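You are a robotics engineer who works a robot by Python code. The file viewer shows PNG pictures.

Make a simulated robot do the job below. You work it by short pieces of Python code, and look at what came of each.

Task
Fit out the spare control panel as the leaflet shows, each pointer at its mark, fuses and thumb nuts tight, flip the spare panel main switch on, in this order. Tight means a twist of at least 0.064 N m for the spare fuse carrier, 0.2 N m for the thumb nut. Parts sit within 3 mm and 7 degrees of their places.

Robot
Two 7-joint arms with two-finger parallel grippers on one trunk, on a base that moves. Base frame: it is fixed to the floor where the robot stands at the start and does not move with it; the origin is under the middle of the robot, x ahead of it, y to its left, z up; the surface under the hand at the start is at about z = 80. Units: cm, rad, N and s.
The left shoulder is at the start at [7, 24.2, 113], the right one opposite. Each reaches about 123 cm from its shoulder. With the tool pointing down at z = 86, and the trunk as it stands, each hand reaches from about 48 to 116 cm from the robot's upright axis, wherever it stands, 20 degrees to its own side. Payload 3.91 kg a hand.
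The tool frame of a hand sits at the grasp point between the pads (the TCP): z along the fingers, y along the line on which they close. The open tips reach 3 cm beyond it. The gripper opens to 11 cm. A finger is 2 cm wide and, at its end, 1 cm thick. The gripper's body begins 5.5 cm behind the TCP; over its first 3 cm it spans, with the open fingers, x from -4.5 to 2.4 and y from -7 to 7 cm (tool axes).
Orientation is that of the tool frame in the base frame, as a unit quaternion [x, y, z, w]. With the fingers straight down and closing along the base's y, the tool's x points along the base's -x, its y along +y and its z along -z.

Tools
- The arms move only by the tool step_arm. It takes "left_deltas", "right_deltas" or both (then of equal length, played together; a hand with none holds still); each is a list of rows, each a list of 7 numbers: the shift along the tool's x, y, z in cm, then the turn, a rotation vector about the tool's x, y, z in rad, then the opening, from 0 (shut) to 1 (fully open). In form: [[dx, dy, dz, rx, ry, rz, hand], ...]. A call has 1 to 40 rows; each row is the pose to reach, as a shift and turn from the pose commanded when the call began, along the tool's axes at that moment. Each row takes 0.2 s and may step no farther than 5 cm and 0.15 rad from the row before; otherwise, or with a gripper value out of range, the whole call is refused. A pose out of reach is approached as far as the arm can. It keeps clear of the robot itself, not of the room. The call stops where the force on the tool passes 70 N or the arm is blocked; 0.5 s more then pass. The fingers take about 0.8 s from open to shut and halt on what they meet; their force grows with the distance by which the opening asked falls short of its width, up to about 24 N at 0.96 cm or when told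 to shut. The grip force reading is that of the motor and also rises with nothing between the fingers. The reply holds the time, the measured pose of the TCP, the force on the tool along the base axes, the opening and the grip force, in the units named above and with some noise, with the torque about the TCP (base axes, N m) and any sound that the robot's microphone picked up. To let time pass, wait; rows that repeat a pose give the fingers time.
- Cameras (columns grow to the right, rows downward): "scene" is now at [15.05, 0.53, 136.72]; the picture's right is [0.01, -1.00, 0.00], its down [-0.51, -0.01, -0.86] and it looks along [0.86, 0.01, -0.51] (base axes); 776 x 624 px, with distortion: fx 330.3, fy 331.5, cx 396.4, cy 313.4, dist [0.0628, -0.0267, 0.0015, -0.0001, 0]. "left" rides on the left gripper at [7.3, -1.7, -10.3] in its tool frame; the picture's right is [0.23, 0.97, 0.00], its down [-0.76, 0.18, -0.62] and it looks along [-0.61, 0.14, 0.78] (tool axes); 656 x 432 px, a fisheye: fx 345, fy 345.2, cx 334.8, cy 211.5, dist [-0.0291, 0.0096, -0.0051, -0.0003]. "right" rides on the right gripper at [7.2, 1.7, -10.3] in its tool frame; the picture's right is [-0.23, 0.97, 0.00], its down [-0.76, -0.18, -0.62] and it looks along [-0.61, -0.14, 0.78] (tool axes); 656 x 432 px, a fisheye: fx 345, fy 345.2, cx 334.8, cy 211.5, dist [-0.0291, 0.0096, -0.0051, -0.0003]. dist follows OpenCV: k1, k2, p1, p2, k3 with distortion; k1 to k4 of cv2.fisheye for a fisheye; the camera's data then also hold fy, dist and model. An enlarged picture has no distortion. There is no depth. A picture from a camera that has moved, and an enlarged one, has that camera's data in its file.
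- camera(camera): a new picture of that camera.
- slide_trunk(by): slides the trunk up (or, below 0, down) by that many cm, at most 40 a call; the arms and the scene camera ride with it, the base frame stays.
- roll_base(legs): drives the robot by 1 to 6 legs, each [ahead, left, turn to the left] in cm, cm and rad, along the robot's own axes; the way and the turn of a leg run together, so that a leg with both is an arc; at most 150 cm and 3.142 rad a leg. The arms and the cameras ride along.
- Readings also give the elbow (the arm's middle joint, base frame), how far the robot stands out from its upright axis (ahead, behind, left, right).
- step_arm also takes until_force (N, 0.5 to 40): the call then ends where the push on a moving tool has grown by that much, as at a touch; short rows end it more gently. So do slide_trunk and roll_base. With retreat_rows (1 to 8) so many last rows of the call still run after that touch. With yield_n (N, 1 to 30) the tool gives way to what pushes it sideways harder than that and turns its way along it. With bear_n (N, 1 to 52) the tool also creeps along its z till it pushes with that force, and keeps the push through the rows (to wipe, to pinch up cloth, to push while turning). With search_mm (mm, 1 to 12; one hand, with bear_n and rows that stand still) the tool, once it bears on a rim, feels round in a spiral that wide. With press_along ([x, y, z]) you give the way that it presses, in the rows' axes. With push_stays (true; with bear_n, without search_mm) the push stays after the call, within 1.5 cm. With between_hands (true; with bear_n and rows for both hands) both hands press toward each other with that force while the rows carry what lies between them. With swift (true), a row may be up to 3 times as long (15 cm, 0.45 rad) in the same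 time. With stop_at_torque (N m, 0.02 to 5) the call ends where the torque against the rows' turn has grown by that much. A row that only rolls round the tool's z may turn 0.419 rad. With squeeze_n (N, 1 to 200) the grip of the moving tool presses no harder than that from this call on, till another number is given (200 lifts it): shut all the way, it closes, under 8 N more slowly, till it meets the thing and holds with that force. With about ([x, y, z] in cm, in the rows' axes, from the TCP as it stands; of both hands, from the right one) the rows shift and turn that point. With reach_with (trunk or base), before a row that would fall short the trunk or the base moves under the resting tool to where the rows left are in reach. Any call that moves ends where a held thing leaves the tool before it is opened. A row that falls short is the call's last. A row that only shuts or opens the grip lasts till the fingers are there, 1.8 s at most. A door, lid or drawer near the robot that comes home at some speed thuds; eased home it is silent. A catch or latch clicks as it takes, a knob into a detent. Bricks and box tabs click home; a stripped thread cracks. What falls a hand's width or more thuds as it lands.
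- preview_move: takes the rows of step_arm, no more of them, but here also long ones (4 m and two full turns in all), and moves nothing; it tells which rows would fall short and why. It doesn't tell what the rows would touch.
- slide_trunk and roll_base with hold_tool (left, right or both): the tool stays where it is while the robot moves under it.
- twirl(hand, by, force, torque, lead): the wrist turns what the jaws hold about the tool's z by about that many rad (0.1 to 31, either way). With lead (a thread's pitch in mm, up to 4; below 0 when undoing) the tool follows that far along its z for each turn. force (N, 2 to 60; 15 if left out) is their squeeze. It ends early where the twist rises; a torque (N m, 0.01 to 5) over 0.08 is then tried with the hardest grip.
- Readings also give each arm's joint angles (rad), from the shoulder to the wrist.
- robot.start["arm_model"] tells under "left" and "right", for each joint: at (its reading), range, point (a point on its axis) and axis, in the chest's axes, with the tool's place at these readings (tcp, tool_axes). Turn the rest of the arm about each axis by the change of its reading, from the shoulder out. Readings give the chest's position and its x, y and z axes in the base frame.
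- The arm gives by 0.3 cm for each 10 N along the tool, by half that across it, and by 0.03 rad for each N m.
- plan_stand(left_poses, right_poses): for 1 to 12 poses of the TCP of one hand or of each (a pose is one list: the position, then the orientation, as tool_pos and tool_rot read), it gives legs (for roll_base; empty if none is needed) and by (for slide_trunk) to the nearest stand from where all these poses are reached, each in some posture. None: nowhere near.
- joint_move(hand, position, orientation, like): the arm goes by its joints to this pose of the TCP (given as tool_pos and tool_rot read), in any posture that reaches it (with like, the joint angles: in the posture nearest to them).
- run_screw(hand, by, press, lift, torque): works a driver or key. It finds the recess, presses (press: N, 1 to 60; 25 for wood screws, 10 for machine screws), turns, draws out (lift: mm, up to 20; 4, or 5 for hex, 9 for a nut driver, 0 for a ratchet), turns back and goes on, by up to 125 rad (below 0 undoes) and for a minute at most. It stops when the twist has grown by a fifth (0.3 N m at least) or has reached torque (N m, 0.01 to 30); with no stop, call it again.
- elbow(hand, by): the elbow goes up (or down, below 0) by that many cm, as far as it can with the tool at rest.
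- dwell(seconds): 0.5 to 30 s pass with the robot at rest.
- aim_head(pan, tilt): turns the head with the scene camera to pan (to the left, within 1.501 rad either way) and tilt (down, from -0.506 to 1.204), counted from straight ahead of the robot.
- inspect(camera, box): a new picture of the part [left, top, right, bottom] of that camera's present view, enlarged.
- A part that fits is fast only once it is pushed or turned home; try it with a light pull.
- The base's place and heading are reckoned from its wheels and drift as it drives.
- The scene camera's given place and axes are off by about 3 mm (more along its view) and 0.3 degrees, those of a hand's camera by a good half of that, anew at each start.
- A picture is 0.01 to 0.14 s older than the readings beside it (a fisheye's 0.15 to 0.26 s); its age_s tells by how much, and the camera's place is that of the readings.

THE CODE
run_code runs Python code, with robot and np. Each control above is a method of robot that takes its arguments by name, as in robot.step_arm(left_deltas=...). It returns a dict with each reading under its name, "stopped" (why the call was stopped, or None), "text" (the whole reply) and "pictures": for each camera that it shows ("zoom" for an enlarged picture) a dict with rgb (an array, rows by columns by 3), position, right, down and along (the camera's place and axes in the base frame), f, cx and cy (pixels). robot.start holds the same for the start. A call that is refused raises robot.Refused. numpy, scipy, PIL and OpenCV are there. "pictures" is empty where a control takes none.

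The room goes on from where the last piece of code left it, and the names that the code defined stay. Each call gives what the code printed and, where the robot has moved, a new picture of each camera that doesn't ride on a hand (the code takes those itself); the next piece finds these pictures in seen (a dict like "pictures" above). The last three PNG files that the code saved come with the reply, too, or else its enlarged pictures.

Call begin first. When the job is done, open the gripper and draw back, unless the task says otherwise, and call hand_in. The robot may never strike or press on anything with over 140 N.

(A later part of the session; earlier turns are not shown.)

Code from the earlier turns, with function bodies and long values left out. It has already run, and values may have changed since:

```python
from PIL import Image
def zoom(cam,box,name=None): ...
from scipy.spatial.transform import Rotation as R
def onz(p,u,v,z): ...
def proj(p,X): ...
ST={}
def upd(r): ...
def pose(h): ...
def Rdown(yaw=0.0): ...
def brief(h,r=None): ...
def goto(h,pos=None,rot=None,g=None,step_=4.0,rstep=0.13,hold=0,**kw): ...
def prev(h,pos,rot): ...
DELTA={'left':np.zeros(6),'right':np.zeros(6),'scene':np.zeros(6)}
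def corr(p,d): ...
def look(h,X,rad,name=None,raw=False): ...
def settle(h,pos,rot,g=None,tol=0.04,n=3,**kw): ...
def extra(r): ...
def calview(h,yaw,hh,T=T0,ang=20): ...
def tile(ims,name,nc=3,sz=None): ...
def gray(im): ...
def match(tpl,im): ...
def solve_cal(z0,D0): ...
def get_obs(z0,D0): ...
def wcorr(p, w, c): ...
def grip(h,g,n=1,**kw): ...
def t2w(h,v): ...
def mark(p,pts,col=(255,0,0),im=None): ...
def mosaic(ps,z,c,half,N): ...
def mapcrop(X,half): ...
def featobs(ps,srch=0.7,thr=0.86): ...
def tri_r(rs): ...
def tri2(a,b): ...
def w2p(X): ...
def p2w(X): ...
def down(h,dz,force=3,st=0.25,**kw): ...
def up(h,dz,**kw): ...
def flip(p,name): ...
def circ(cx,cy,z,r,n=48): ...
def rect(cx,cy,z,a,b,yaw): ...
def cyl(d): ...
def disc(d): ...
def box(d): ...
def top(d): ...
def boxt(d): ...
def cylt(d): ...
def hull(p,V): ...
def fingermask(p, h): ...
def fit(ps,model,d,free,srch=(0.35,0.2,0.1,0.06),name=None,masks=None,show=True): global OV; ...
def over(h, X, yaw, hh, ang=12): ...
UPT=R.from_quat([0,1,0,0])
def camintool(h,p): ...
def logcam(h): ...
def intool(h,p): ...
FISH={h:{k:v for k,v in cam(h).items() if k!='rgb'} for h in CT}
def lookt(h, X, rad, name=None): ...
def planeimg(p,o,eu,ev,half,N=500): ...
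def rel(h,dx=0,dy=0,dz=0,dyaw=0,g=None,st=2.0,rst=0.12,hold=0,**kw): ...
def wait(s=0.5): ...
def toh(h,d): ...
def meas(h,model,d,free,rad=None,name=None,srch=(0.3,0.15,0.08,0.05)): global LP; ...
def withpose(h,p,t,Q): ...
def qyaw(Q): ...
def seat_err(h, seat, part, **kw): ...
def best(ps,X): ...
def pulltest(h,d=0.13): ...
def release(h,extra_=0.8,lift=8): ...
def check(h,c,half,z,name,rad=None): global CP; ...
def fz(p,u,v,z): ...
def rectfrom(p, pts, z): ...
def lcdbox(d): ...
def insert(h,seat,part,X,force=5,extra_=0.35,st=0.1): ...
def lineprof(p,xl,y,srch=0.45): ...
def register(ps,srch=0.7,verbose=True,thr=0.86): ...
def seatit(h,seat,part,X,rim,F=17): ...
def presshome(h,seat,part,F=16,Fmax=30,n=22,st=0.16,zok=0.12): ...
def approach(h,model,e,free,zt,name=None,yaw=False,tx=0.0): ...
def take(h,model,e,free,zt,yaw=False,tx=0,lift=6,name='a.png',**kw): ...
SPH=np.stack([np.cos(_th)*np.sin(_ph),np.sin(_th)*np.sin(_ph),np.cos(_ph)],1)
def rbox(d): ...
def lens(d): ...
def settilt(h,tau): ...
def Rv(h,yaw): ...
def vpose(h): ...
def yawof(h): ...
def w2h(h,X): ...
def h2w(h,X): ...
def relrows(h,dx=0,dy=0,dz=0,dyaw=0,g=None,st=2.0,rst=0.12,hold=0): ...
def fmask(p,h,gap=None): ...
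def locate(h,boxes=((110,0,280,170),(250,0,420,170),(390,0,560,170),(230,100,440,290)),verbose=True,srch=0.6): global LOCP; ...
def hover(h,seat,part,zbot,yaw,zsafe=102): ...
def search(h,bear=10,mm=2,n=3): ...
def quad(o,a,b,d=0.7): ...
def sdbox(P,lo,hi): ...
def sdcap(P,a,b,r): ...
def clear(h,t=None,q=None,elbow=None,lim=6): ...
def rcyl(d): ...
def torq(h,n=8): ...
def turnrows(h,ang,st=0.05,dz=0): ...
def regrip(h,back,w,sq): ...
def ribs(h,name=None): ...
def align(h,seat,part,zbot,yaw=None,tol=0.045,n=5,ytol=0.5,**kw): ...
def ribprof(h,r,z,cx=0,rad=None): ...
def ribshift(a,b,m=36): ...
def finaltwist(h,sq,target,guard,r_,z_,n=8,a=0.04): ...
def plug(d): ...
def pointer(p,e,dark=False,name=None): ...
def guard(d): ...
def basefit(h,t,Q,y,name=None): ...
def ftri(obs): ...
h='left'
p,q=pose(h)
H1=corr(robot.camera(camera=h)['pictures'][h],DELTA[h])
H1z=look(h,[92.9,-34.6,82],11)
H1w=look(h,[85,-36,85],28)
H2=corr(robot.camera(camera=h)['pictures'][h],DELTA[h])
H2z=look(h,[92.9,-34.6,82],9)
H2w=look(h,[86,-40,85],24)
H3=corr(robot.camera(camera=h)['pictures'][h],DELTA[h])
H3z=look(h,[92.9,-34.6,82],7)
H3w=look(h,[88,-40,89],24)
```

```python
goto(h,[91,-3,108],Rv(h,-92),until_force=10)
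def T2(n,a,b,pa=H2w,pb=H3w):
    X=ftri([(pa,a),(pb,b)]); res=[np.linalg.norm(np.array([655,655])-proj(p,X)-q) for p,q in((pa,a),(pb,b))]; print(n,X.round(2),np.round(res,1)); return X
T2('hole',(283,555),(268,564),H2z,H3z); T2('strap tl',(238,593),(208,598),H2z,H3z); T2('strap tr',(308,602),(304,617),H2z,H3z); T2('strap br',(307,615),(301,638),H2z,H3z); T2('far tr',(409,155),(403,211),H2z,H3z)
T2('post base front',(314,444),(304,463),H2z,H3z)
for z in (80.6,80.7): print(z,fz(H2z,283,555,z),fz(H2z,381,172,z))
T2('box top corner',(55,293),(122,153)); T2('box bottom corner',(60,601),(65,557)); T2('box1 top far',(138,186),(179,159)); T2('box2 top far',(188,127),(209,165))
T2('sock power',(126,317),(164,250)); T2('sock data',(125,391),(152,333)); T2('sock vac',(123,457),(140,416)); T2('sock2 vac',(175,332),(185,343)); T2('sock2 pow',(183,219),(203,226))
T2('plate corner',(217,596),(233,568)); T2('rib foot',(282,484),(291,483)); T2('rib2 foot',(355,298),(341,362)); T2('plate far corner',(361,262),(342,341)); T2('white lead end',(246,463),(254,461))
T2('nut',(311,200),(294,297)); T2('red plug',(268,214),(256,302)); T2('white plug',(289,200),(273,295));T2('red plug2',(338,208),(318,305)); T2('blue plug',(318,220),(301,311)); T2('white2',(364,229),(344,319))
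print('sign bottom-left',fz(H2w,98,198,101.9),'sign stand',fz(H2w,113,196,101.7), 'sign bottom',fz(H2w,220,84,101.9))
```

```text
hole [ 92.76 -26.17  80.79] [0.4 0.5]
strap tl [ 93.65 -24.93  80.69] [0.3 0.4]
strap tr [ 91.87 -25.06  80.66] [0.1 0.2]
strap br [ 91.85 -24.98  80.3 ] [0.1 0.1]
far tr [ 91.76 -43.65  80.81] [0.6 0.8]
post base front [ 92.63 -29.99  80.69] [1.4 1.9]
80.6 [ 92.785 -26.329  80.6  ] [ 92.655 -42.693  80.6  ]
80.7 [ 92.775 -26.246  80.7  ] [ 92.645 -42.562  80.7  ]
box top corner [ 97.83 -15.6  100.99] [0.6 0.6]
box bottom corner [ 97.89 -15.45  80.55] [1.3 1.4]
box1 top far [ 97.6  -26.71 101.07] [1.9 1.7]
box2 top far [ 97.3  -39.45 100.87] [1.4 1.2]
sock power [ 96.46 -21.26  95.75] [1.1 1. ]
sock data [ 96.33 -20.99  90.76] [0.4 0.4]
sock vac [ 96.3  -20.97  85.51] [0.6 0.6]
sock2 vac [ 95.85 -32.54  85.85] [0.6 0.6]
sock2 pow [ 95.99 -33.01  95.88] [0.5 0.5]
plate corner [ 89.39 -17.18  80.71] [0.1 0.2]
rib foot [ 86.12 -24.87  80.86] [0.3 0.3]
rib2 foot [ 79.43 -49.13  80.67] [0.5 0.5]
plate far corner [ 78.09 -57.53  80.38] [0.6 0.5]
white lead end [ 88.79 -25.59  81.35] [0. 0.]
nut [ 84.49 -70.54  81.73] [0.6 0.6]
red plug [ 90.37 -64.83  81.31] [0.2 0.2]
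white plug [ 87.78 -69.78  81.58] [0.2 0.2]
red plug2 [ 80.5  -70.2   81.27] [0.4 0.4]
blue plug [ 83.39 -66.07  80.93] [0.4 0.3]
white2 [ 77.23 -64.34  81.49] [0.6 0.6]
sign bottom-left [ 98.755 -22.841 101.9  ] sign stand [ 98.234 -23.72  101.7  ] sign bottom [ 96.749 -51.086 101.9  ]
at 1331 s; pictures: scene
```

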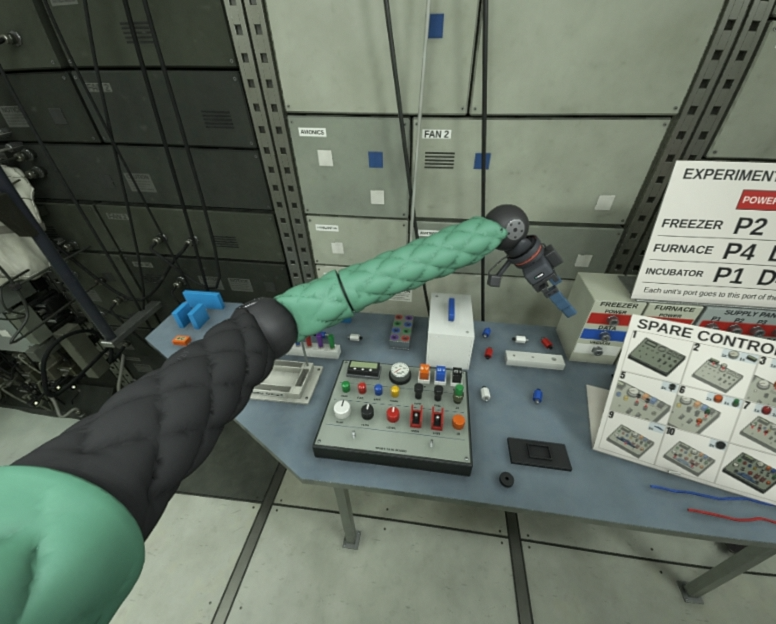

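```python
settilt(h,0)
goto(h,[72,22,112],Rdown(-90),g=2.5/11); wait(); brief(h); print(ST['left_elbow'])
upd(robot.aim_head(pan=0.0,tilt=0.3))
def gridview(name):
    t,q=pose(h); p0=robot.camera(camera='scene')['pictures']['scene']; c=t+[0,0,10.5]; uv=proj(p0,c); s=20/np.linalg.norm(c-p0['position'])*331
    p=zoom('scene',[uv[0]-s*1.1,uv[1]-s,uv[0]+s*1.1,uv[1]+s]); p=corr(p,DELTA['scene']) if 'scene' in DELTA else p
    im=planeimg(p,c,np.array([0,-1.,0]),np.array([0,0,-1.]),16,N=960)
    for k in range(-16,17,2):
        x=int(np.clip(480+k*30,0,959)); im[::6,x]=(255,0,255) if k else (255,255,0); y=int(np.clip(480+(10.5-(k+10))*30,0,959)); im[y,::6]=(255,0,255) if k+10 else (255,255,0)
    Image.fromarray(im).save(name); return p
pA=gridview('a.png')
goto(h,[72,22,112],Rdown(0)); wait(); brief(h); print(ST['left_elbow'])
pB=gridview('b.png')
pc=intool(h,FISH[h])
for uv in [(98,142),(553,212),(75,80),(590,140)]: print(uv,onz(pc,655-uv[0],431-uv[1],5.5))
```

```text
left pos [ 71.9   21.9  112.15] yaw -89.8 zax [ 0.004  0.007 -1.   ] F [ 0.4  1.1 -0.7] T [-0.02  0.   -0.01] gap 2.54 gf 0.0 stop None
[68.34, 71.45, 122.13]
left pos [ 71.99  21.93 111.93] yaw -0.1 zax [-0.008  0.    -1.   ] F [-0.2  0.9  0.3] T [-0.03  0.03 -0.01] gap 2.54 gf 0.1 stop None
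[68.45, 71.5, 121.8]
(98, 142) [-2.105  5.84   5.5  ]
(553, 212) [-2.017 -5.806  5.5  ]
(75, 80) [ 1.666 11.117  5.5  ]
(590, 140) [ 1.746 -8.511  5.5  ]
at 1339 s; pictures: scene, a.png, b.png
```

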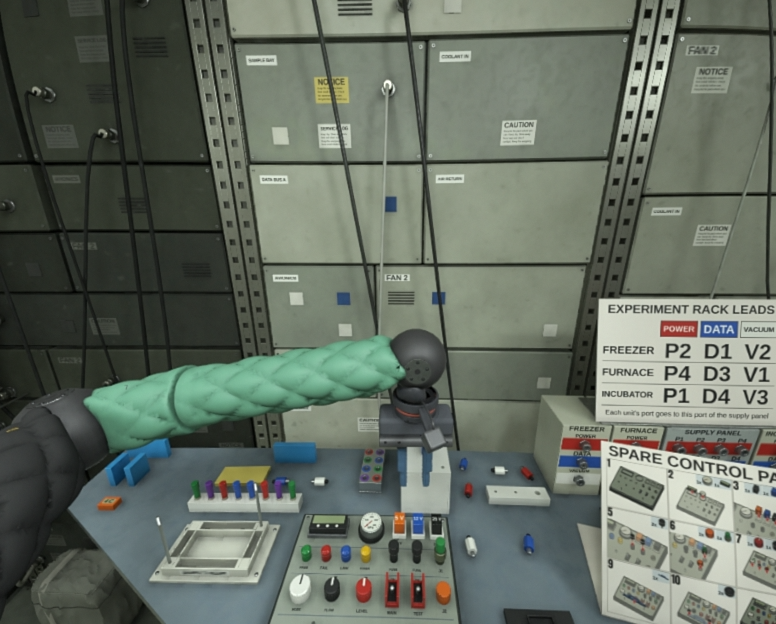

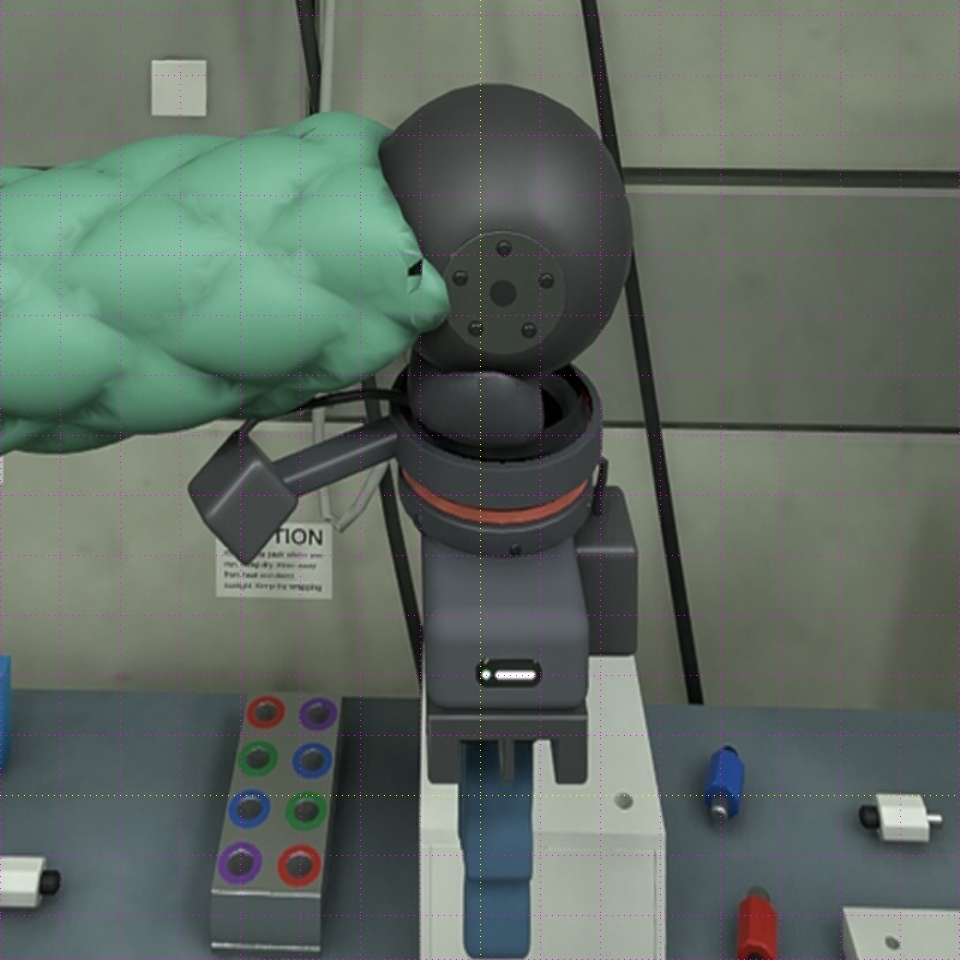

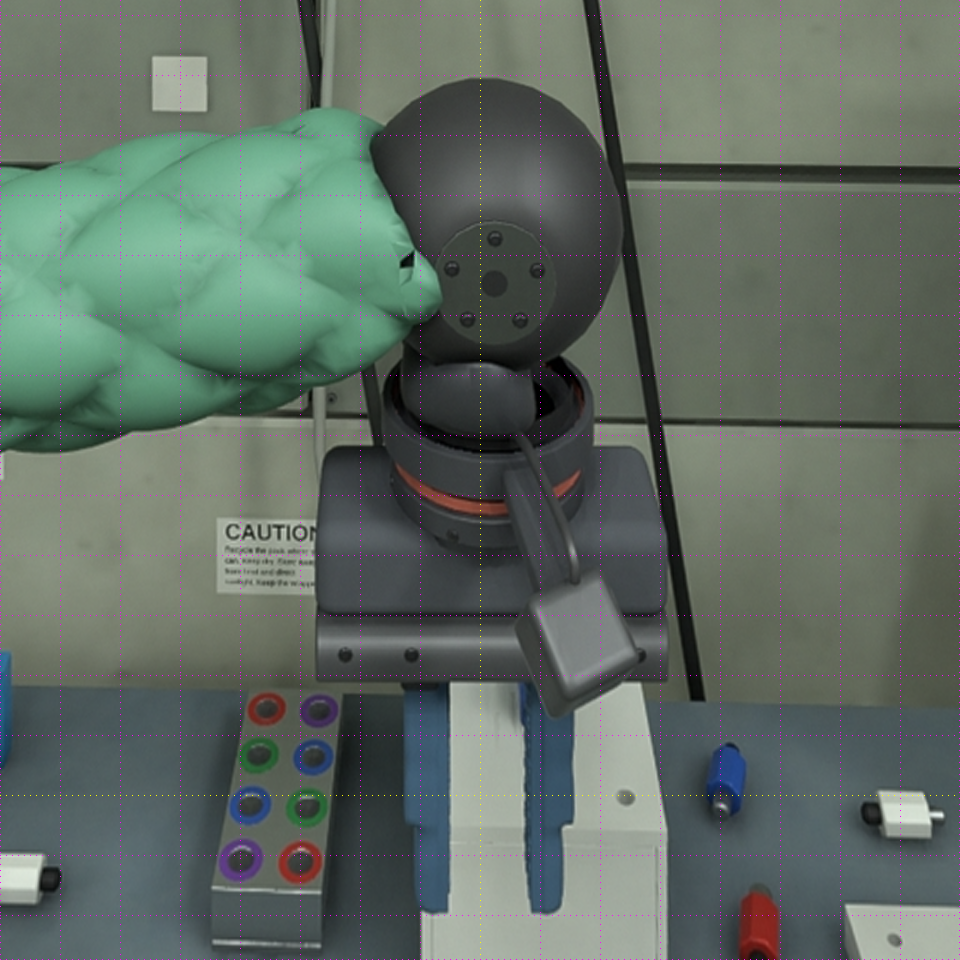

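```python
def hloc(d,V):
    return R.from_euler('z',d['yaw'],degrees=True).apply(V)+[d['x'],d['y'],d['z']]
def archline(d,n=8):
    S,H,rb=d['S'],d['H'],d['rb']; a=np.linspace(0,np.pi/2,n)
    half=np.vstack([[S,0,d['h']+d['r']*0],np.stack([S-rb+rb*np.cos(a),0*a,H-rb+rb*np.sin(a)],1)])
    return np.vstack([half,half[::-1]*[-1,1,1]])
def arch(d):
    C=archline(d); a=np.linspace(0,2*np.pi,24,endpoint=False); ring=np.stack([np.cos(a),np.sin(a),0*a],1)*d['r']
    V=np.vstack([(C[1:-1,None]+d['r']*SPH[None]).reshape(-1,3),C[0]+ring,C[-1]+ring])
    return [hloc(d,V)]
def hholes(d):
    a=np.linspace(0,2*np.pi,32,endpoint=False); ring=np.stack([np.cos(a),np.sin(a),0*a],1)*d['rh']
    return [hloc(d,ring+[s*8.2,0,d['h']]) for s in(-1,1)]
def strap(d): return box(d)+hholes(d)
def handle(d): return strap(d)+arch(d)
HD=dict(x=92.72,y=-34.45,z=80.2,a=18.8,b=1.8,h=0.45,yaw=-90.45,rh=0.34,S=3.9,H=3.0,rb=1.2,r=0.6)
HD=fit([H2z,H3z],strap,HD,['x','y','z','yaw','a','b','h','rh'],srch=(0.2,0.1,0.06))
best_=None
for H_ in (2.4,2.8,3.2,3.6):
    d=fit([H2z,H3z],arch,dict(HD,H=H_),['S','H','r','rb'],srch=(0.3,0.2,0.1,0.06))
HD=fit([H2z,H3z],handle,d,['x','y','yaw','S','H','r','rb'],srch=(0.1,0.06),name='a.png')
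def onplane(p,uv,X0,n):
    H,W=p['rgb'].shape[:2]; d=onz(p,W-1-uv[0],H-1-uv[1],0)-p['position']; n=np.array(n,float); return p['position']+d*((np.array(X0)-p['position'])@n)/(d@n)
nr=[0.246,0.969,0]
print('rib',onplane(H2w,(406,308),[86.1,-24.9,80.9],nr),onplane(H3w,(400,320),[86.1,-24.9,80.9],nr),onplane(H3w,(463,222),[86.1,-24.9,80.9],nr))
print('rib2',onplane(H3w,(400,258),[79.43,-49.13,80.7],nr),onplane(H3w,(432,205),[79.43,-49.13,80.7],nr))
for X in ([85.6,-16.8,106.6],[71.1,-12.9,80.3],[75,-58.5,106.6]): print(655-proj(H2w,X))
upd(robot.aim_head(pan=-0.75,tilt=0.45)); SC1=corr(robot.camera(camera='scene')['pictures']['scene'],DELTA['scene']) if 'scene' in DELTA else robot.camera(camera='scene')['pictures']['scene']; Image.fromarray(SC1['rgb']).save('b.png')
upd(robot.aim_head(pan=-1.35,tilt=0.55))
```

```text
fit {'x': 92.707, 'y': -34.359, 'z': 80.325, 'a': 18.932, 'b': 1.772, 'h': 0.444, 'yaw': -90.401, 'rh': 0.351, 'S': 3.9, 'H': 3.0, 'rb': 1.2, 'r': 0.6} n 681 med 0.013 inl 0.78
fit {'x': 92.707, 'y': -34.359, 'z': 80.325, 'a': 18.932, 'b': 1.772, 'h': 0.444, 'yaw': -90.401, 'rh': 0.351, 'S': 3.969, 'H': 3.142, 'rb': 2.093, 'r': 0.582} n 204 med 0.019 inl 0.64
fit {'x': 92.707, 'y': -34.359, 'z': 80.325, 'a': 18.932, 'b': 1.772, 'h': 0.444, 'yaw': -90.401, 'rh': 0.351, 'S': 4.043, 'H': 3.449, 'rb': 0.908, 'r': 0.544} n 212 med 0.016 inl 0.71
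fit {'x': 92.707, 'y': -34.359, 'z': 80.325, 'a': 18.932, 'b': 1.772, 'h': 0.444, 'yaw': -90.401, 'rh': 0.351, 'S': 4.061, 'H': 3.411, 'rb': 0.805, 'r': 0.546} n 211 med 0.016 inl 0.74
fit {'x': 92.707, 'y': -34.359, 'z': 80.325, 'a': 18.932, 'b': 1.772, 'h': 0.444, 'yaw': -90.401, 'rh': 0.351, 'S': 4.071, 'H': 3.435, 'rb': 0.882, 'r': 0.544} n 212 med 0.017 inl 0.73
fit {'x': 92.712, 'y': -34.36, 'z': 80.325, 'a': 18.932, 'b': 1.772, 'h': 0.444, 'yaw': -90.393, 'rh': 0.351, 'S': 4.106, 'H': 3.391, 'rb': 0.785, 'r': 0.545} n 895 med 0.013 inl 0.77
rib [ 81.331 -23.689  97.578] [ 81.807 -23.81   93.641] [ 79.709 -23.277 100.189]
rib2 [ 75.699 -48.183  94.118] [ 73.743 -47.686 100.467]
[372.665 204.799]
[576.387 774.655]
[434.389  52.915]
at 1342 s; pictures: scene, a.png, b.png
```

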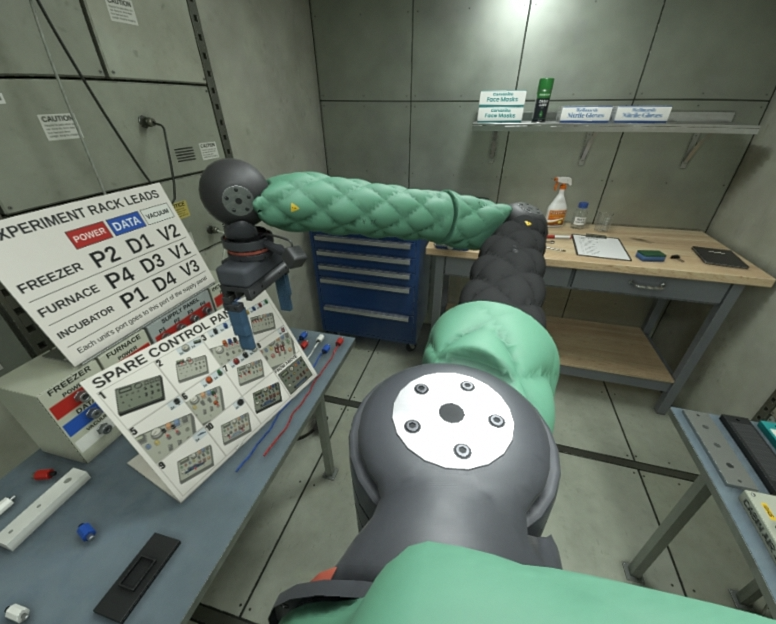

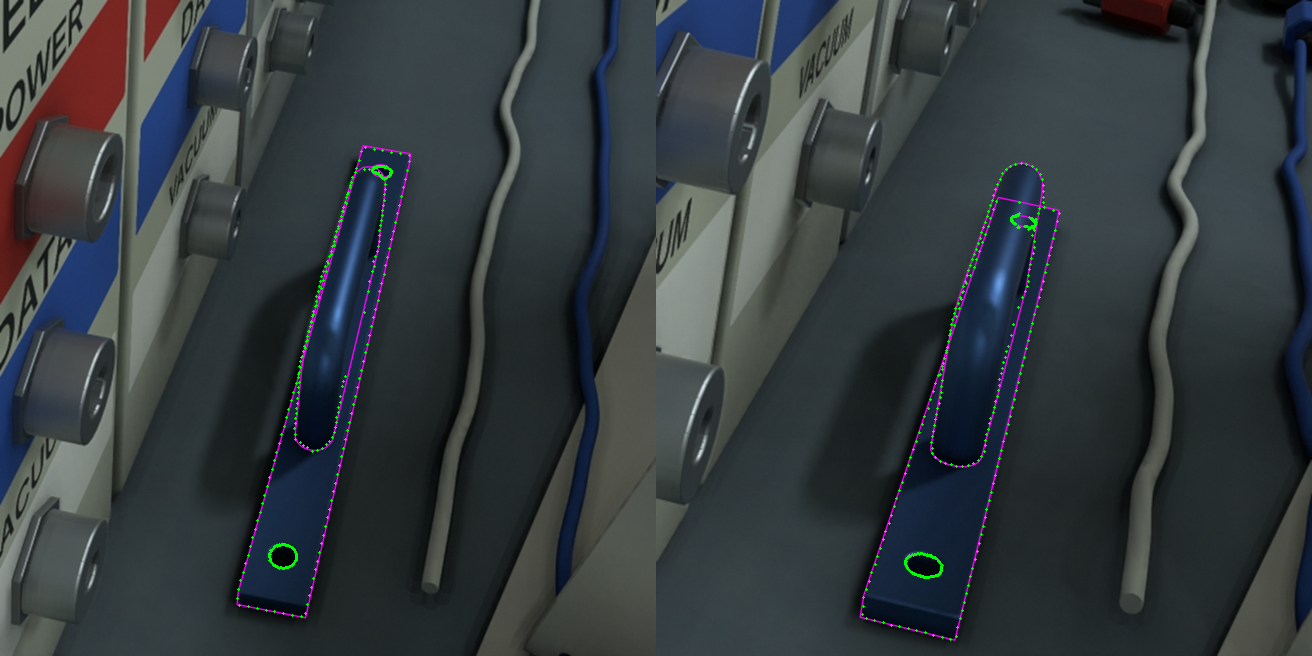

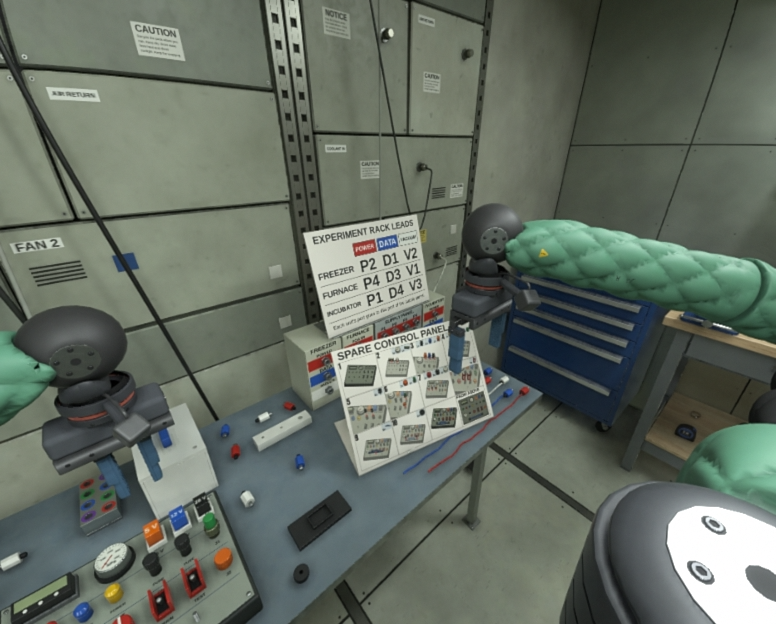

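```python
SC2=seen['scene']
if 'scene' in DELTA: SC2=corr(SC2,DELTA['scene'])
for n,uv,z in (('rear table corner',(672,408),80),('rear leg',(632,578),0),('rear edge',(776,600),80),('cabinet',(412,352),0),('bench leg',(660,412),0),('our leg',(331,479),0),('our corner',(354,338),80.1)): print(n,onz(SC2,*uv,z).round(1))
print('leg',onz(SC1,472,526,0).round(1),'corner',onz(SC1,542,394,80.1).round(1),'cab',onz(SC1,603,432,0).round(1),'bench',onz(SC1,627,470,0).round(1))
# sign corners from two head views and the hand view
def tri2(obs):
    A=np.zeros((3,3));b=np.zeros(3)
    for p,uv in obs:
        d=onz(p,uv[0],uv[1],0)-p['position']; d/=np.linalg.norm(d); M=np.eye(3)-np.outer(d,d); A+=M; b+=M@p['position']
    return np.linalg.solve(A,b)
SBL=tri2([(SC1,(329,338)),(H2w,(655-98,655-198))]); print('sign BL',SBL)
ns=np.array([0.025,1,0]); 
def onpl(p,uv,X0,n):
    d=onz(p,uv[0],uv[1],0)-p['position']; n=np.array(n,float); return p['position']+d*((np.array(X0)-p['position'])@n)/(d@n)
print('sign TL',onpl(SC1,(303,233),SBL,ns),'edge in hand view',onplane(H2w,(66,58),SBL,ns))
for x in (98,100,102): print('TR',onpl(SC1,(417,215),[x,0,0],[1,0,0]),'BR',onpl(SC1,(429,298),[x,0,0],[1,0,0]))
print('box far end',onpl(SC1,(445,297),[96.5,0,0],[1,0,0]))
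```

```text
rear table corner [-39.  -64.4  80. ]
rear leg [-53.8 -59.3   0. ]
rear edge [-37.4 -20.8  80. ]
cabinet [  49.9 -171.3    0. ]
bench leg [ -98.3 -151.     0. ]
our leg [ 70.  -69.1   0. ]
our corner [ 55.6 -74.5  80.1]
leg [ 69.8 -70.2   0. ] corner [ 55.  -74.4  80.1] cab [  50.  -172.8    0. ] bench [  32.7 -153.8    0. ]
sign BL [ 99.473 -24.592 101.201]
sign TL [107.76  -24.799 130.52 ] edge in hand view [101.214 -24.635 108.785]
TR [ 98.    -58.943 132.58 ] BR [ 98.    -66.64  102.212]
TR [100.    -61.048 132.081] BR [100.    -68.955 100.885]
TR [102.    -63.153 131.581] BR [102.    -71.27   99.557]
box far end [ 96.5   -74.112 100.89 ]
at 1342 s; pictures: none, as the robot has not moved
```

```python
def quad(A,B,C,D,st=0.8):
    A,B,C,D=map(np.array,(A,B,C,D)); n=int(max(np.linalg.norm(B-A),np.linalg.norm(C-D))/st)+2; m=int(max(np.linalg.norm(D-A),np.linalg.norm(C-B))/st)+2
    u,v=np.meshgrid(np.linspace(0,1,n),np.linspace(0,1,m)); u=u.reshape(-1,1); v=v.reshape(-1,1)
    return (A*(1-u)+B*u)*(1-v)+(D*(1-u)+C*u)*v
bx=lambda y:97.9+0.025*(y+15.5)
nb=np.array([0.969*0.86,-0.246*0.86,-0.51])*0.5
OB2={}
LFq=[np.array(v) for v in ([71.1,-12.9,80.3],[60.5,-54.6,80.3],[75,-58.5,106.6],[85.6,-16.8,106.6])]
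OB2['leaflet']=np.vstack([quad(*LFq,st=1.5),quad(*[v+nb for v in LFq],st=1.0)])
OB2['rib1']=quad([86.1,-24.9,80.7],[70,-20.8,80.7],[80.6,-23.5,100],[80.6,-23.5,100])
OB2['rib2']=quad([79.5,-49.1,80.7],[63.4,-45,80.7],[74.0,-47.7,100],[74.0,-47.7,100])
OB2['boxes']=np.vstack([quad([bx(-15.5),-15.5,80],[bx(-74),-74,80],[bx(-74),-74,101.2],[bx(-15.5),-15.5,101.2],1.0),quad([bx(-15.5),-15.5,101.2],[bx(-74),-74,101.2],[110,-74,101.2],[112,-15.5,101.2],1.5),quad([97.9,-15.5,80],[112,-15.5,80],[112,-15.5,101.2],[97.9,-15.5,101.2],1.5)])
a=np.linspace(0,2*np.pi,10,endpoint=False); S_=[]
for y in [-21,-32.8]+list(np.arange(-43,-73,-2.5)):
    for z in (85.6,90.7,95.8):
        for dx in (1.65,0.8): S_.append(np.stack([bx(y)-dx+0*a,y+1.25*np.cos(a),z+1.25*np.sin(a)],1))
        S_.append([[bx(y)-1.65,y,z]])
OB2['sockets']=np.vstack(S_)
OB2['sign']=quad([99.2,-24.4,101.2],[98.2,-68,101.2],[106.3,-68,130.8],[107.5,-24.6,130.8],1.5)
def handparts(P,h,gap):
    sy=-1 if h=='left' else 1; g=gap/2; A=P.copy(); A[:,1]=np.abs(A[:,1])
    return {'body':sdbox(P,[-2.45,-5.8,5.4],[2.45,5.8,10.6]),'bump':sdbox(P,[0,-3,6],[4.55,3,10.8]),
      'flange':np.maximum(np.hypot(P[:,0],P[:,1])-3.6,np.abs(P[:,2]-13)-2.6),'wrist':sdcap(P,[0,0,19],[0,0,19.1],4.9),
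      'cam':np.minimum(sdcap(P,[-7.9,1.85*sy,11.1],[-7.9,1.85*sy,11.2],2.4),sdcap(P,[-7.9,1.85*sy,11.8],[-3,0.7*sy,13.5],1.5)),
      'finger':np.minimum(sdbox(A,[-1.05,g,-2.9],[1.05,g+1.15,0]),sdbox(A,[-1.15,g,-0.9],[1.15,g+1.6,5.5]))}
def clear2(h,t=None,q=None,elbow=None,gap=None,lim=4,sh=None,OB=None):
    if t is None: t,q=pose(h); elbow=ST[h+'_elbow']
    if gap is None: gap=ST[h+'_finger_gap']
    H=q*UPT.inv(); Mi=H.as_matrix(); out=[]; t=np.array(t,float)
    for k,O in (OB or OB2).items():
        O2=O[np.linalg.norm(O-t-Mi[:,2]*9,axis=1)<22]
        if len(O2):
            out+=[(round(float(v.min()),2),k,n) for n,v in handparts((O2-t)@Mi,h,gap).items() if v.min()<lim]
        if elbow is not None:
            v=sdcap(O,t+Mi[:,2]*19,elbow,5.2).min()
            if v<lim: out.append((round(float(v),2),k,'forearm'))
    return sorted(out)
def handrot(yaw,roll,pitch):
    # upright hand at yaw; then its top leans toward -y by pitch, and toward -x by roll (about the bar)
    return R.from_euler('y',-roll,degrees=True)*R.from_euler('x',pitch,degrees=True)*Rdown(yaw)
import time; t0=time.time()
res=[]
for hh,yaw in (('right',90),('right',-90),('left',-90)):
  for s in (-2,0,2):
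    for roll in (15,20,25,30,35):
      for pitch in (-45,-30,-15,0,15,30,45):
        q=handrot(yaw,roll,pitch); B=np.array([92.71,-34.4+s,83.6]); t=B-q.apply([0,0,1.7])
        c=clear2(hh,t,q,None,2.6,lim=9); res.append((c[0][0],hh,yaw,s,roll,pitch,c[0][1:],c[1]))
res.sort(reverse=True)
for r in res[:14]: print(r)
print(time.time()-t0)
```

```text
(1.16, 'right', 90, -2, 25, 15, ('leaflet', 'wrist'), (1.43, 'sockets', 'body'))
(1.16, 'right', -90, -2, 25, 15, ('leaflet', 'wrist'), (1.43, 'sockets', 'body'))
(1.16, 'left', -90, -2, 25, 15, ('leaflet', 'wrist'), (1.43, 'sockets', 'body'))
(1.01, 'right', 90, -2, 35, 30, ('sockets', 'body'), (1.38, 'sockets', 'finger'))
(1.01, 'right', -90, -2, 35, 30, ('sockets', 'body'), (1.38, 'sockets', 'finger'))
(1.01, 'left', -90, -2, 35, 30, ('sockets', 'body'), (1.38, 'sockets', 'finger'))
(0.9, 'right', 90, -2, 20, 15, ('sockets', 'body'), (1.27, 'boxes', 'body'))
(0.9, 'right', -90, -2, 20, 15, ('sockets', 'body'), (1.27, 'boxes', 'body'))
(0.9, 'left', -90, -2, 20, 15, ('sockets', 'body'), (1.27, 'boxes', 'body'))
(0.71, 'right', 90, 0, 25, 30, ('sockets', 'finger'), (1.18, 'sockets', 'body'))
(0.71, 'right', 90, 0, 25, 15, ('sockets', 'finger'), (0.73, 'leaflet', 'wrist'))
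(0.71, 'right', 90, 0, 20, 15, ('sockets', 'finger'), (1.03, 'sockets', 'body'))
(0.71, 'right', -90, 0, 25, 30, ('sockets', 'finger'), (1.18, 'sockets', 'body'))
(0.71, 'right', -90, 0, 25, 15, ('sockets', 'finger'), (0.73, 'leaflet', 'wrist'))
2.7857391834259033
at 1342 s; pictures: none, as the robot has not moved
```

```python
res=[]
for hh,side in (('right',-1),('left',1)):
  for az in (0,10,20,30,40,50):
    for tau in (20,30,40,50,60,70):
        yaw=-side*(90-az); q=R.from_euler('z',yaw,degrees=True)*R.from_euler('y',-tau,degrees=True)*UPT
        B=np.array([92.71,-34.4+side*4.05,82.3]); t=B-q.apply([0,0,2.0])
        c=clear2(hh,t,q,None,2.6,lim=12); res.append((c[0][0],hh,az,tau,c[0][1:],c[1],(t-q.apply([0,0,19])).round(1)))
res.sort(key=lambda r:-r[0])
for r in res[:10]: print(r)
for r in [r for r in res if r[1]=='left'][:4]: print(r)
res=[]
for tau in (10,12,15,18,20,25):
    q=R.from_euler('y',-tau,degrees=True)*UPT; B=np.array([92.71,-34.4,81.8]); t=B-q.apply([0,0,2.2])
    print(tau,clear2('right',t,q,None,11,lim=4))
```

```text
(1.12, 'right', 50, 40, ('rib2', 'cam'), (1.32, 'sockets', 'body'), array([ 82.4, -47.1,  98.4]))
(0.9, 'right', 30, 70, ('sockets', 'body'), (1.51, 'sockets', 'finger'), array([ 82.8, -55.5,  89.5]))
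(0.85, 'right', 30, 60, ('sockets', 'body'), (1.36, 'sockets', 'finger'), array([ 83.6, -54.2,  92.8]))
(0.67, 'right', 40, 50, ('rib2', 'cam'), (1.15, 'sockets', 'body'), array([ 82.4, -50.8,  95.8]))
(0.38, 'right', 40, 40, ('sockets', 'body'), (1.47, 'sockets', 'finger'), array([ 84. , -48.8,  98.4]))
(0.35, 'right', 50, 30, ('sockets', 'body'), (1.55, 'sockets', 'bump'), array([ 84.7, -45.2, 100.5]))
(0.29, 'left', 30, 20, ('boxes', 'body'), (1.2, 'sockets', 'body'), array([ 89.1, -24.1, 102. ]))
(0.26, 'right', 30, 50, ('sockets', 'body'), (1.3, 'sockets', 'finger'), array([ 84.7, -52.4,  95.8]))
(0.17, 'left', 20, 30, ('boxes', 'body'), (0.17, 'sockets', 'body'), array([ 89.1, -20.5, 100.5]))
(0.17, 'left', 20, 40, ('sockets', 'body'), (0.51, 'rib1', 'body'), array([ 88.1, -17.7,  98.4]))
(0.29, 'left', 30, 20, ('boxes', 'body'), (1.2, 'sockets', 'body'), array([ 89.1, -24.1, 102. ]))
(0.17, 'left', 20, 30, ('boxes', 'body'), (0.17, 'sockets', 'body'), array([ 89.1, -20.5, 100.5]))
(0.17, 'left', 20, 40, ('sockets', 'body'), (0.51, 'rib1', 'body'), array([ 88.1, -17.7,  98.4]))
(0.08, 'left', 30, 30, ('leaflet', 'wrist'), (0.81, 'boxes', 'body'), array([ 87.5, -21.3, 100.5]))
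10 [(0.06, 'sockets', 'bump'), (1.59, 'boxes', 'bump'), (1.8, 'sockets', 'flange'), (2.02, 'sockets', 'body'), (2.25, 'sockets', 'finger'), (2.91, 'boxes', 'flange'), (3.16, 'leaflet', 'wrist'), (3.41, 'boxes', 'finger'), (3.48, 'boxes', 'body'), (3.63, 'boxes', 'wrist')]
12 [(0.37, 'sockets', 'bump'), (1.91, 'boxes', 'bump'), (2.23, 'sockets', 'flange'), (2.3, 'sockets', 'body'), (2.33, 'sockets', 'finger'), (2.59, 'leaflet', 'wrist'), (3.25, 'boxes', 'flange'), (3.4, 'boxes', 'finger'), (3.76, 'boxes', 'body')]
15 [(0.86, 'sockets', 'bump'), (1.81, 'leaflet', 'wrist'), (2.39, 'boxes', 'bump'), (2.45, 'sockets', 'finger'), (2.71, 'sockets', 'body'), (2.83, 'sockets', 'flange'), (3.39, 'boxes', 'finger'), (3.73, 'boxes', 'flange')]
18 [(1.09, 'leaflet', 'wrist'), (1.35, 'sockets', 'bump'), (2.56, 'sockets', 'finger'), (2.88, 'boxes', 'bump'), (3.13, 'sockets', 'body'), (3.37, 'boxes', 'finger'), (3.42, 'sockets', 'flange'), (3.84, 'leaflet', 'cam')]
20 [(0.61, 'leaflet', 'wrist'), (1.68, 'sockets', 'bump'), (2.62, 'sockets', 'finger'), (3.21, 'boxes', 'bump'), (3.35, 'boxes', 'finger'), (3.41, 'sockets', 'body'), (3.75, 'leaflet', 'cam'), (3.8, 'sockets', 'flange')]
25 [(-0.48, 'leaflet', 'wrist'), (2.47, 'sockets', 'bump'), (2.77, 'sockets', 'finger'), (3.32, 'boxes', 'finger'), (3.59, 'leaflet', 'cam'), (3.76, 'leaflet', 'flange')]
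at 1342 s; pictures: none, as the robot has not moved
```

```python
from scipy.optimize import minimize
def gpose(v,B0=(92.71,-34.4,83.6)):
    s,roll,pitch,dyaw,dep=v
    q=R.from_euler('z',dyaw,degrees=True)*handrot(90,roll,pitch); B=np.array(B0)+[0,s,0]; return B-q.apply([0,0,dep]),q
for dyaw in (0,-6,-12,-18):
    out=[]
    for s in (-2.2,):
      for roll in np.arange(10,40,2.5):
        for pitch in np.arange(0,50,5):
            t,q=gpose([s,roll,pitch,dyaw,1.8]); c=clear2('right',t,q,None,2.4,lim=9); out.append((c[0][0],roll,pitch,c[:3],(t-q.apply([0,0,19])).round(1)))
    out.sort(key=lambda r:-r[0]); print(dyaw); 
    for o in out[:3]: print('   ',o)
AM=robot.start['arm_model']
print(AM['right']['range'])
```

```text
0
    (1.38, np.float64(37.5), np.int64(30), [(1.38, 'sockets', 'body'), (1.66, 'sockets', 'finger'), (1.91, 'boxes', 'finger')], array([ 81.7, -47. ,  97.9]))
    (1.32, np.float64(20.0), np.int64(10), [(1.32, 'sockets', 'body'), (1.43, 'boxes', 'body'), (1.5, 'leaflet', 'wrist')], array([ 85.7, -40.2, 102.8]))
    (1.26, np.float64(35.0), np.int64(25), [(1.26, 'sockets', 'body'), (1.29, 'leaflet', 'wrist'), (1.66, 'sockets', 'finger')], array([ 81.9, -45.4,  99. ]))
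-6
    (1.44, np.float64(37.5), np.int64(40), [(1.44, 'sockets', 'body'), (1.46, 'rib2', 'wrist'), (1.75, 'sockets', 'finger')], array([ 81.7, -48.9,  96.2]))
    (1.37, np.float64(32.5), np.int64(30), [(1.37, 'sockets', 'body'), (1.6, 'leaflet', 'wrist'), (1.78, 'sockets', 'finger')], array([ 82. , -45.9,  98.8]))
    (1.34, np.float64(35.0), np.int64(35), [(1.34, 'sockets', 'body'), (1.76, 'sockets', 'finger'), (1.86, 'rib2', 'wrist')], array([ 81.7, -47.4,  97.6]))
-12
    (1.52, np.float64(32.5), np.int64(40), [(1.52, 'rib2', 'wrist'), (1.57, 'sockets', 'body'), (1.9, 'sockets', 'finger')], array([ 81.6, -47.9,  97. ]))
    (1.51, np.float64(32.5), np.int64(35), [(1.51, 'leaflet', 'wrist'), (1.69, 'rib2', 'wrist'), (1.72, 'sockets', 'body')], array([ 81.3, -46.4,  98. ]))
    (1.45, np.float64(30.0), np.int64(35), [(1.45, 'sockets', 'body'), (1.88, 'leaflet', 'wrist'), (1.93, 'sockets', 'finger')], array([ 81.9, -46.5,  98.4]))
-18
    (1.72, np.float64(27.5), np.int64(40), [(1.72, 'sockets', 'body'), (1.8, 'rib2', 'wrist'), (2.02, 'leaflet', 'wrist')], array([ 81.6, -47. ,  97.7]))
    (1.58, np.float64(27.5), np.int64(45), [(1.58, 'rib2', 'wrist'), (1.64, 'sockets', 'body'), (2.04, 'boxes', 'finger')], array([ 81.7, -48.5,  96.6]))
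    (1.55, np.float64(25.0), np.int64(35), [(1.55, 'sockets', 'body'), (1.6, 'leaflet', 'wrist'), (2.08, 'boxes', 'finger')], array([ 82.2, -45.7,  99. ]))
[[-1.15192, 2.96706], [-0.40143, 2.56563], [-2.56563, 2.56563], [0.03491, 2.51327], [-2.86234, 2.86234], [-2.00713, 2.00713], [-3.00197, 3.00197]]
at 1342 s; pictures: none, as the robot has not moved
```

```python
goto('left',[54,58,120],Rdown(0),g=1.0); wait(); brief('left'); print(ST['left_elbow'],ST['stands out'])
upd(robot.aim_head(pan=-0.9,tilt=0.7))
print({k:v for k,v in ST.items() if 'base' in k})
r=robot.roll_base(legs=[[0,-70,0]]); upd(r); print(r['text'][:900])
```

```text
>> ['left hand out of reach, approached as far as the arm can: row 10 (row 10: joint 4 at its end (1 is at the shoulder); short by 1.3 cm and 0.0 rad)']
left pos [ 56.95  52.3  118.69] yaw 0.1 zax [ 0.002 -0.004 -1.   ] F [ 0.2 -0.4 -0.4] T [ 0.   -0.03  0.  ] gap 10.95 gf 0.1 stop None
[41.37, 98.58, 125.44] [50.3, 27.0, 81.7, 86.6]
{}
time: 1351.8
left_tool_pos: [57.32, -17.77, 118.7]
left_tool_rot: [0.006, 1.0, -0.001, 0.001]
left_contact_force: [-0.6, 0.4, -1.0]
left_wrist_torque: [-0.01, 0.05, 0.0]
left_finger_gap: 10.95
left_gripper_force: 0.1
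left_joint angles: [1.47, 1.213, -1.141, 2.52, 1.82, -1.787, 1.326]
left_elbow: [42.13, 28.85, 125.6]
right_tool_pos: [51.17, -96.42, 120.05]
right_tool_rot: [0.004, 1.0, 0.002, -0.002]
right_contact_force: [-0.4, -0.2, -0.2]
right_wrist_torque: [0.02, -0.02, -0.02]
right_finger_gap: 10.96
right_gripper_force: 0.0
right_joint angles: [1.548, 1.796, -1.229, 2.417, -1.323, 1.773, -2.498]
right_elbow: [9.38, -122.11, 128.0]
trunk travel left (down, up): [-70.8, 23.2]
robot x, y, heading: [11.54, -44.43, -0.012]
stands out: [50.3, 27.0, 81.7, 86.6]
chest position: [12.49, -44.62, 126.56]
chest axes: [[0.9999, -0.0124, -0.0046], [0.0124, 0.9999, 0.0015], [0.0046, -0.0015, 1.0]]
h
at 1352 s; pictures: scene
```

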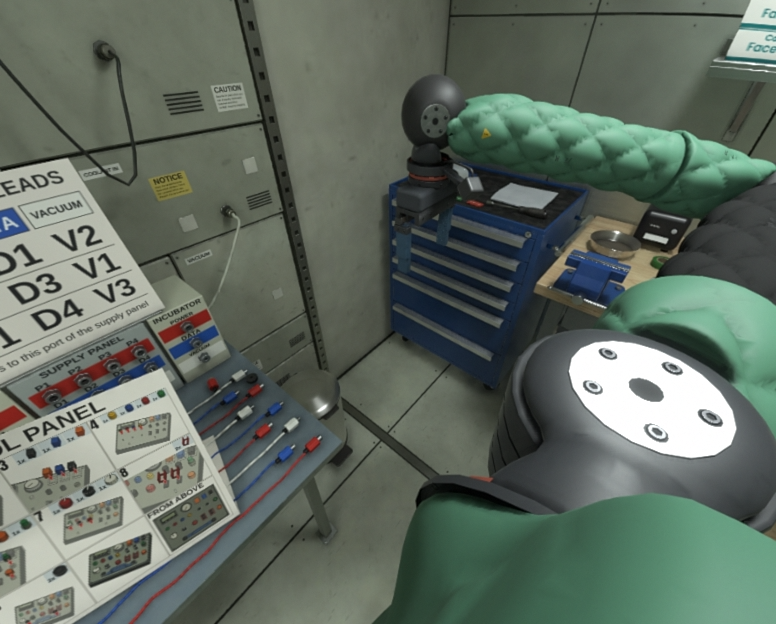

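```python
r=robot.roll_base(legs=[[10,0,0.012]]); upd(r); print(r['stopped'],ST['robot x, y, heading'],ST['stands out'])
upd(robot.aim_head(pan=-0.15,tilt=0.55))
h='right'; settilt(h,0)
print(prev(h,[86,-76,104],Rdown(0))['text'])
goto(h,[84,-80,116],Rdown(0),g=1.0); print(ST['right_elbow'],clear2(h,lim=8))
goto(h,[85,-76,104],Rdown(0),until_force=8); wait(); brief(h); print(ST['right_elbow'],clear2(h,lim=8))
N1=look(h,[84.5,-70.5,81],10); flip(N1,'a.png')
N1w=corr(robot.camera(camera=h)['pictures'][h],DELTA[h]); flip(N1w,'b.png')
```

```text
None [21.71, -44.93, 0.001] [50.5, 27.0, 81.7, 86.6]
every row is in reach
every row is in reach
[52.46, -117.74, 124.45] []
right pos [ 84.83 -75.96 104.04] yaw 0.1 zax [-0.002 -0.    -1.   ] F [-0.3 -0.1  0.1] T [-0.01 -0.02  0.  ] gap 10.96 gf 0.1 stop None
[54.52, -116.5, 121.57] []
at 1364 s; pictures: scene, a.png, b.png
```

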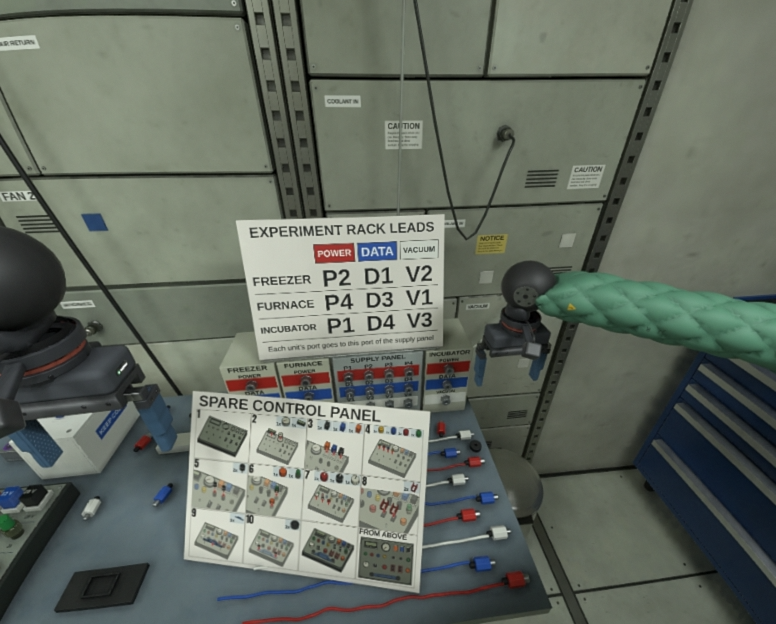

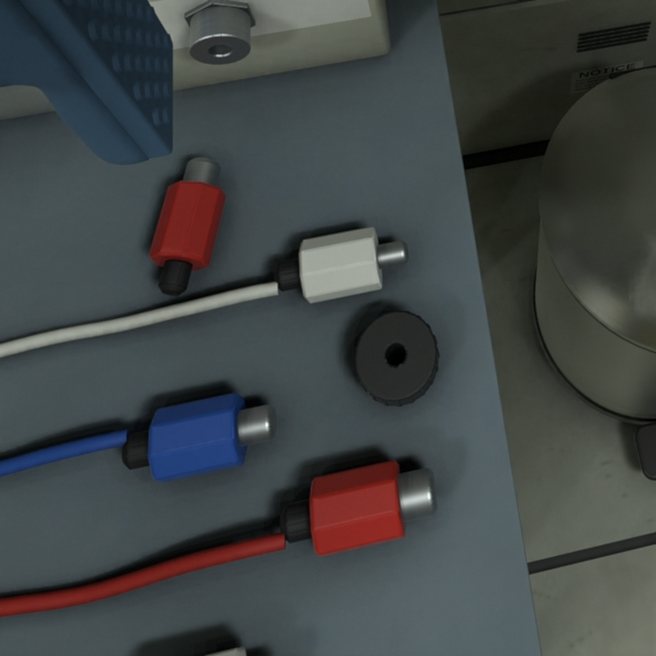

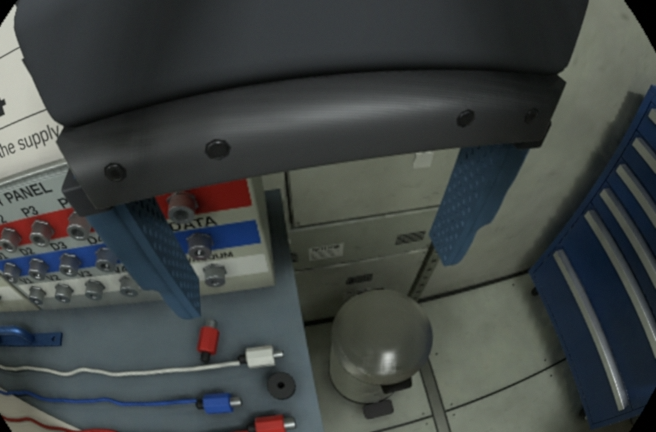

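```python
X=fz(N1,396,355,81.2); print(X)
N2=look(h,X,2.6)
goto(h,[X[0]-2,X[1]-1,92],Rdown(0),g=4.2/11,until_force=8); wait(); brief(h); print(ST['right_elbow'],clear2(h,lim=8))
N3=look(h,X,2.6)
d=dict(x=X[0],y=X[1],z=80.1,r=1.4,h=1.1,rr=0.08)
def nut(d):
    a=np.linspace(0,2*np.pi,32,endpoint=False)
    return rcyl(d)+[np.stack([d['x']+d['rh']*np.cos(a),d['y']+d['rh']*np.sin(a),d['z']+d['h']+0*a],1)]
d['rh']=0.33
ND=fit([N2,N3],nut,d,['x','y','z','r','h','rh'],srch=(0.3,0.15,0.08,0.05),name='a.png')
im=N3['rgb'][::-1,::-1].astype(float); Image.fromarray(np.clip((im/255)**0.6*300,0,255).astype(np.uint8)).save('b.png')
```

```text
[ 84.718 -71.87   81.2  ]
right pos [ 82.85 -72.77  92.15] yaw 0.2 zax [ 0.002  0.    -1.   ] F [-0.2 -0.3  0.2] T [-0.05  0.01 -0.02] gap 4.26 gf 0.0 stop None
[55.43, -115.18, 116.81] [(7.59, 'sockets', 'bump')]
fit {'x': 84.565, 'y': -71.948, 'z': 81.008, 'r': 1.344, 'h': 0.988, 'rr': 0.08, 'rh': 0.33} n 480 med 0.012 inl 0.79
at 1370 s; pictures: scene, a.png, b.png
```

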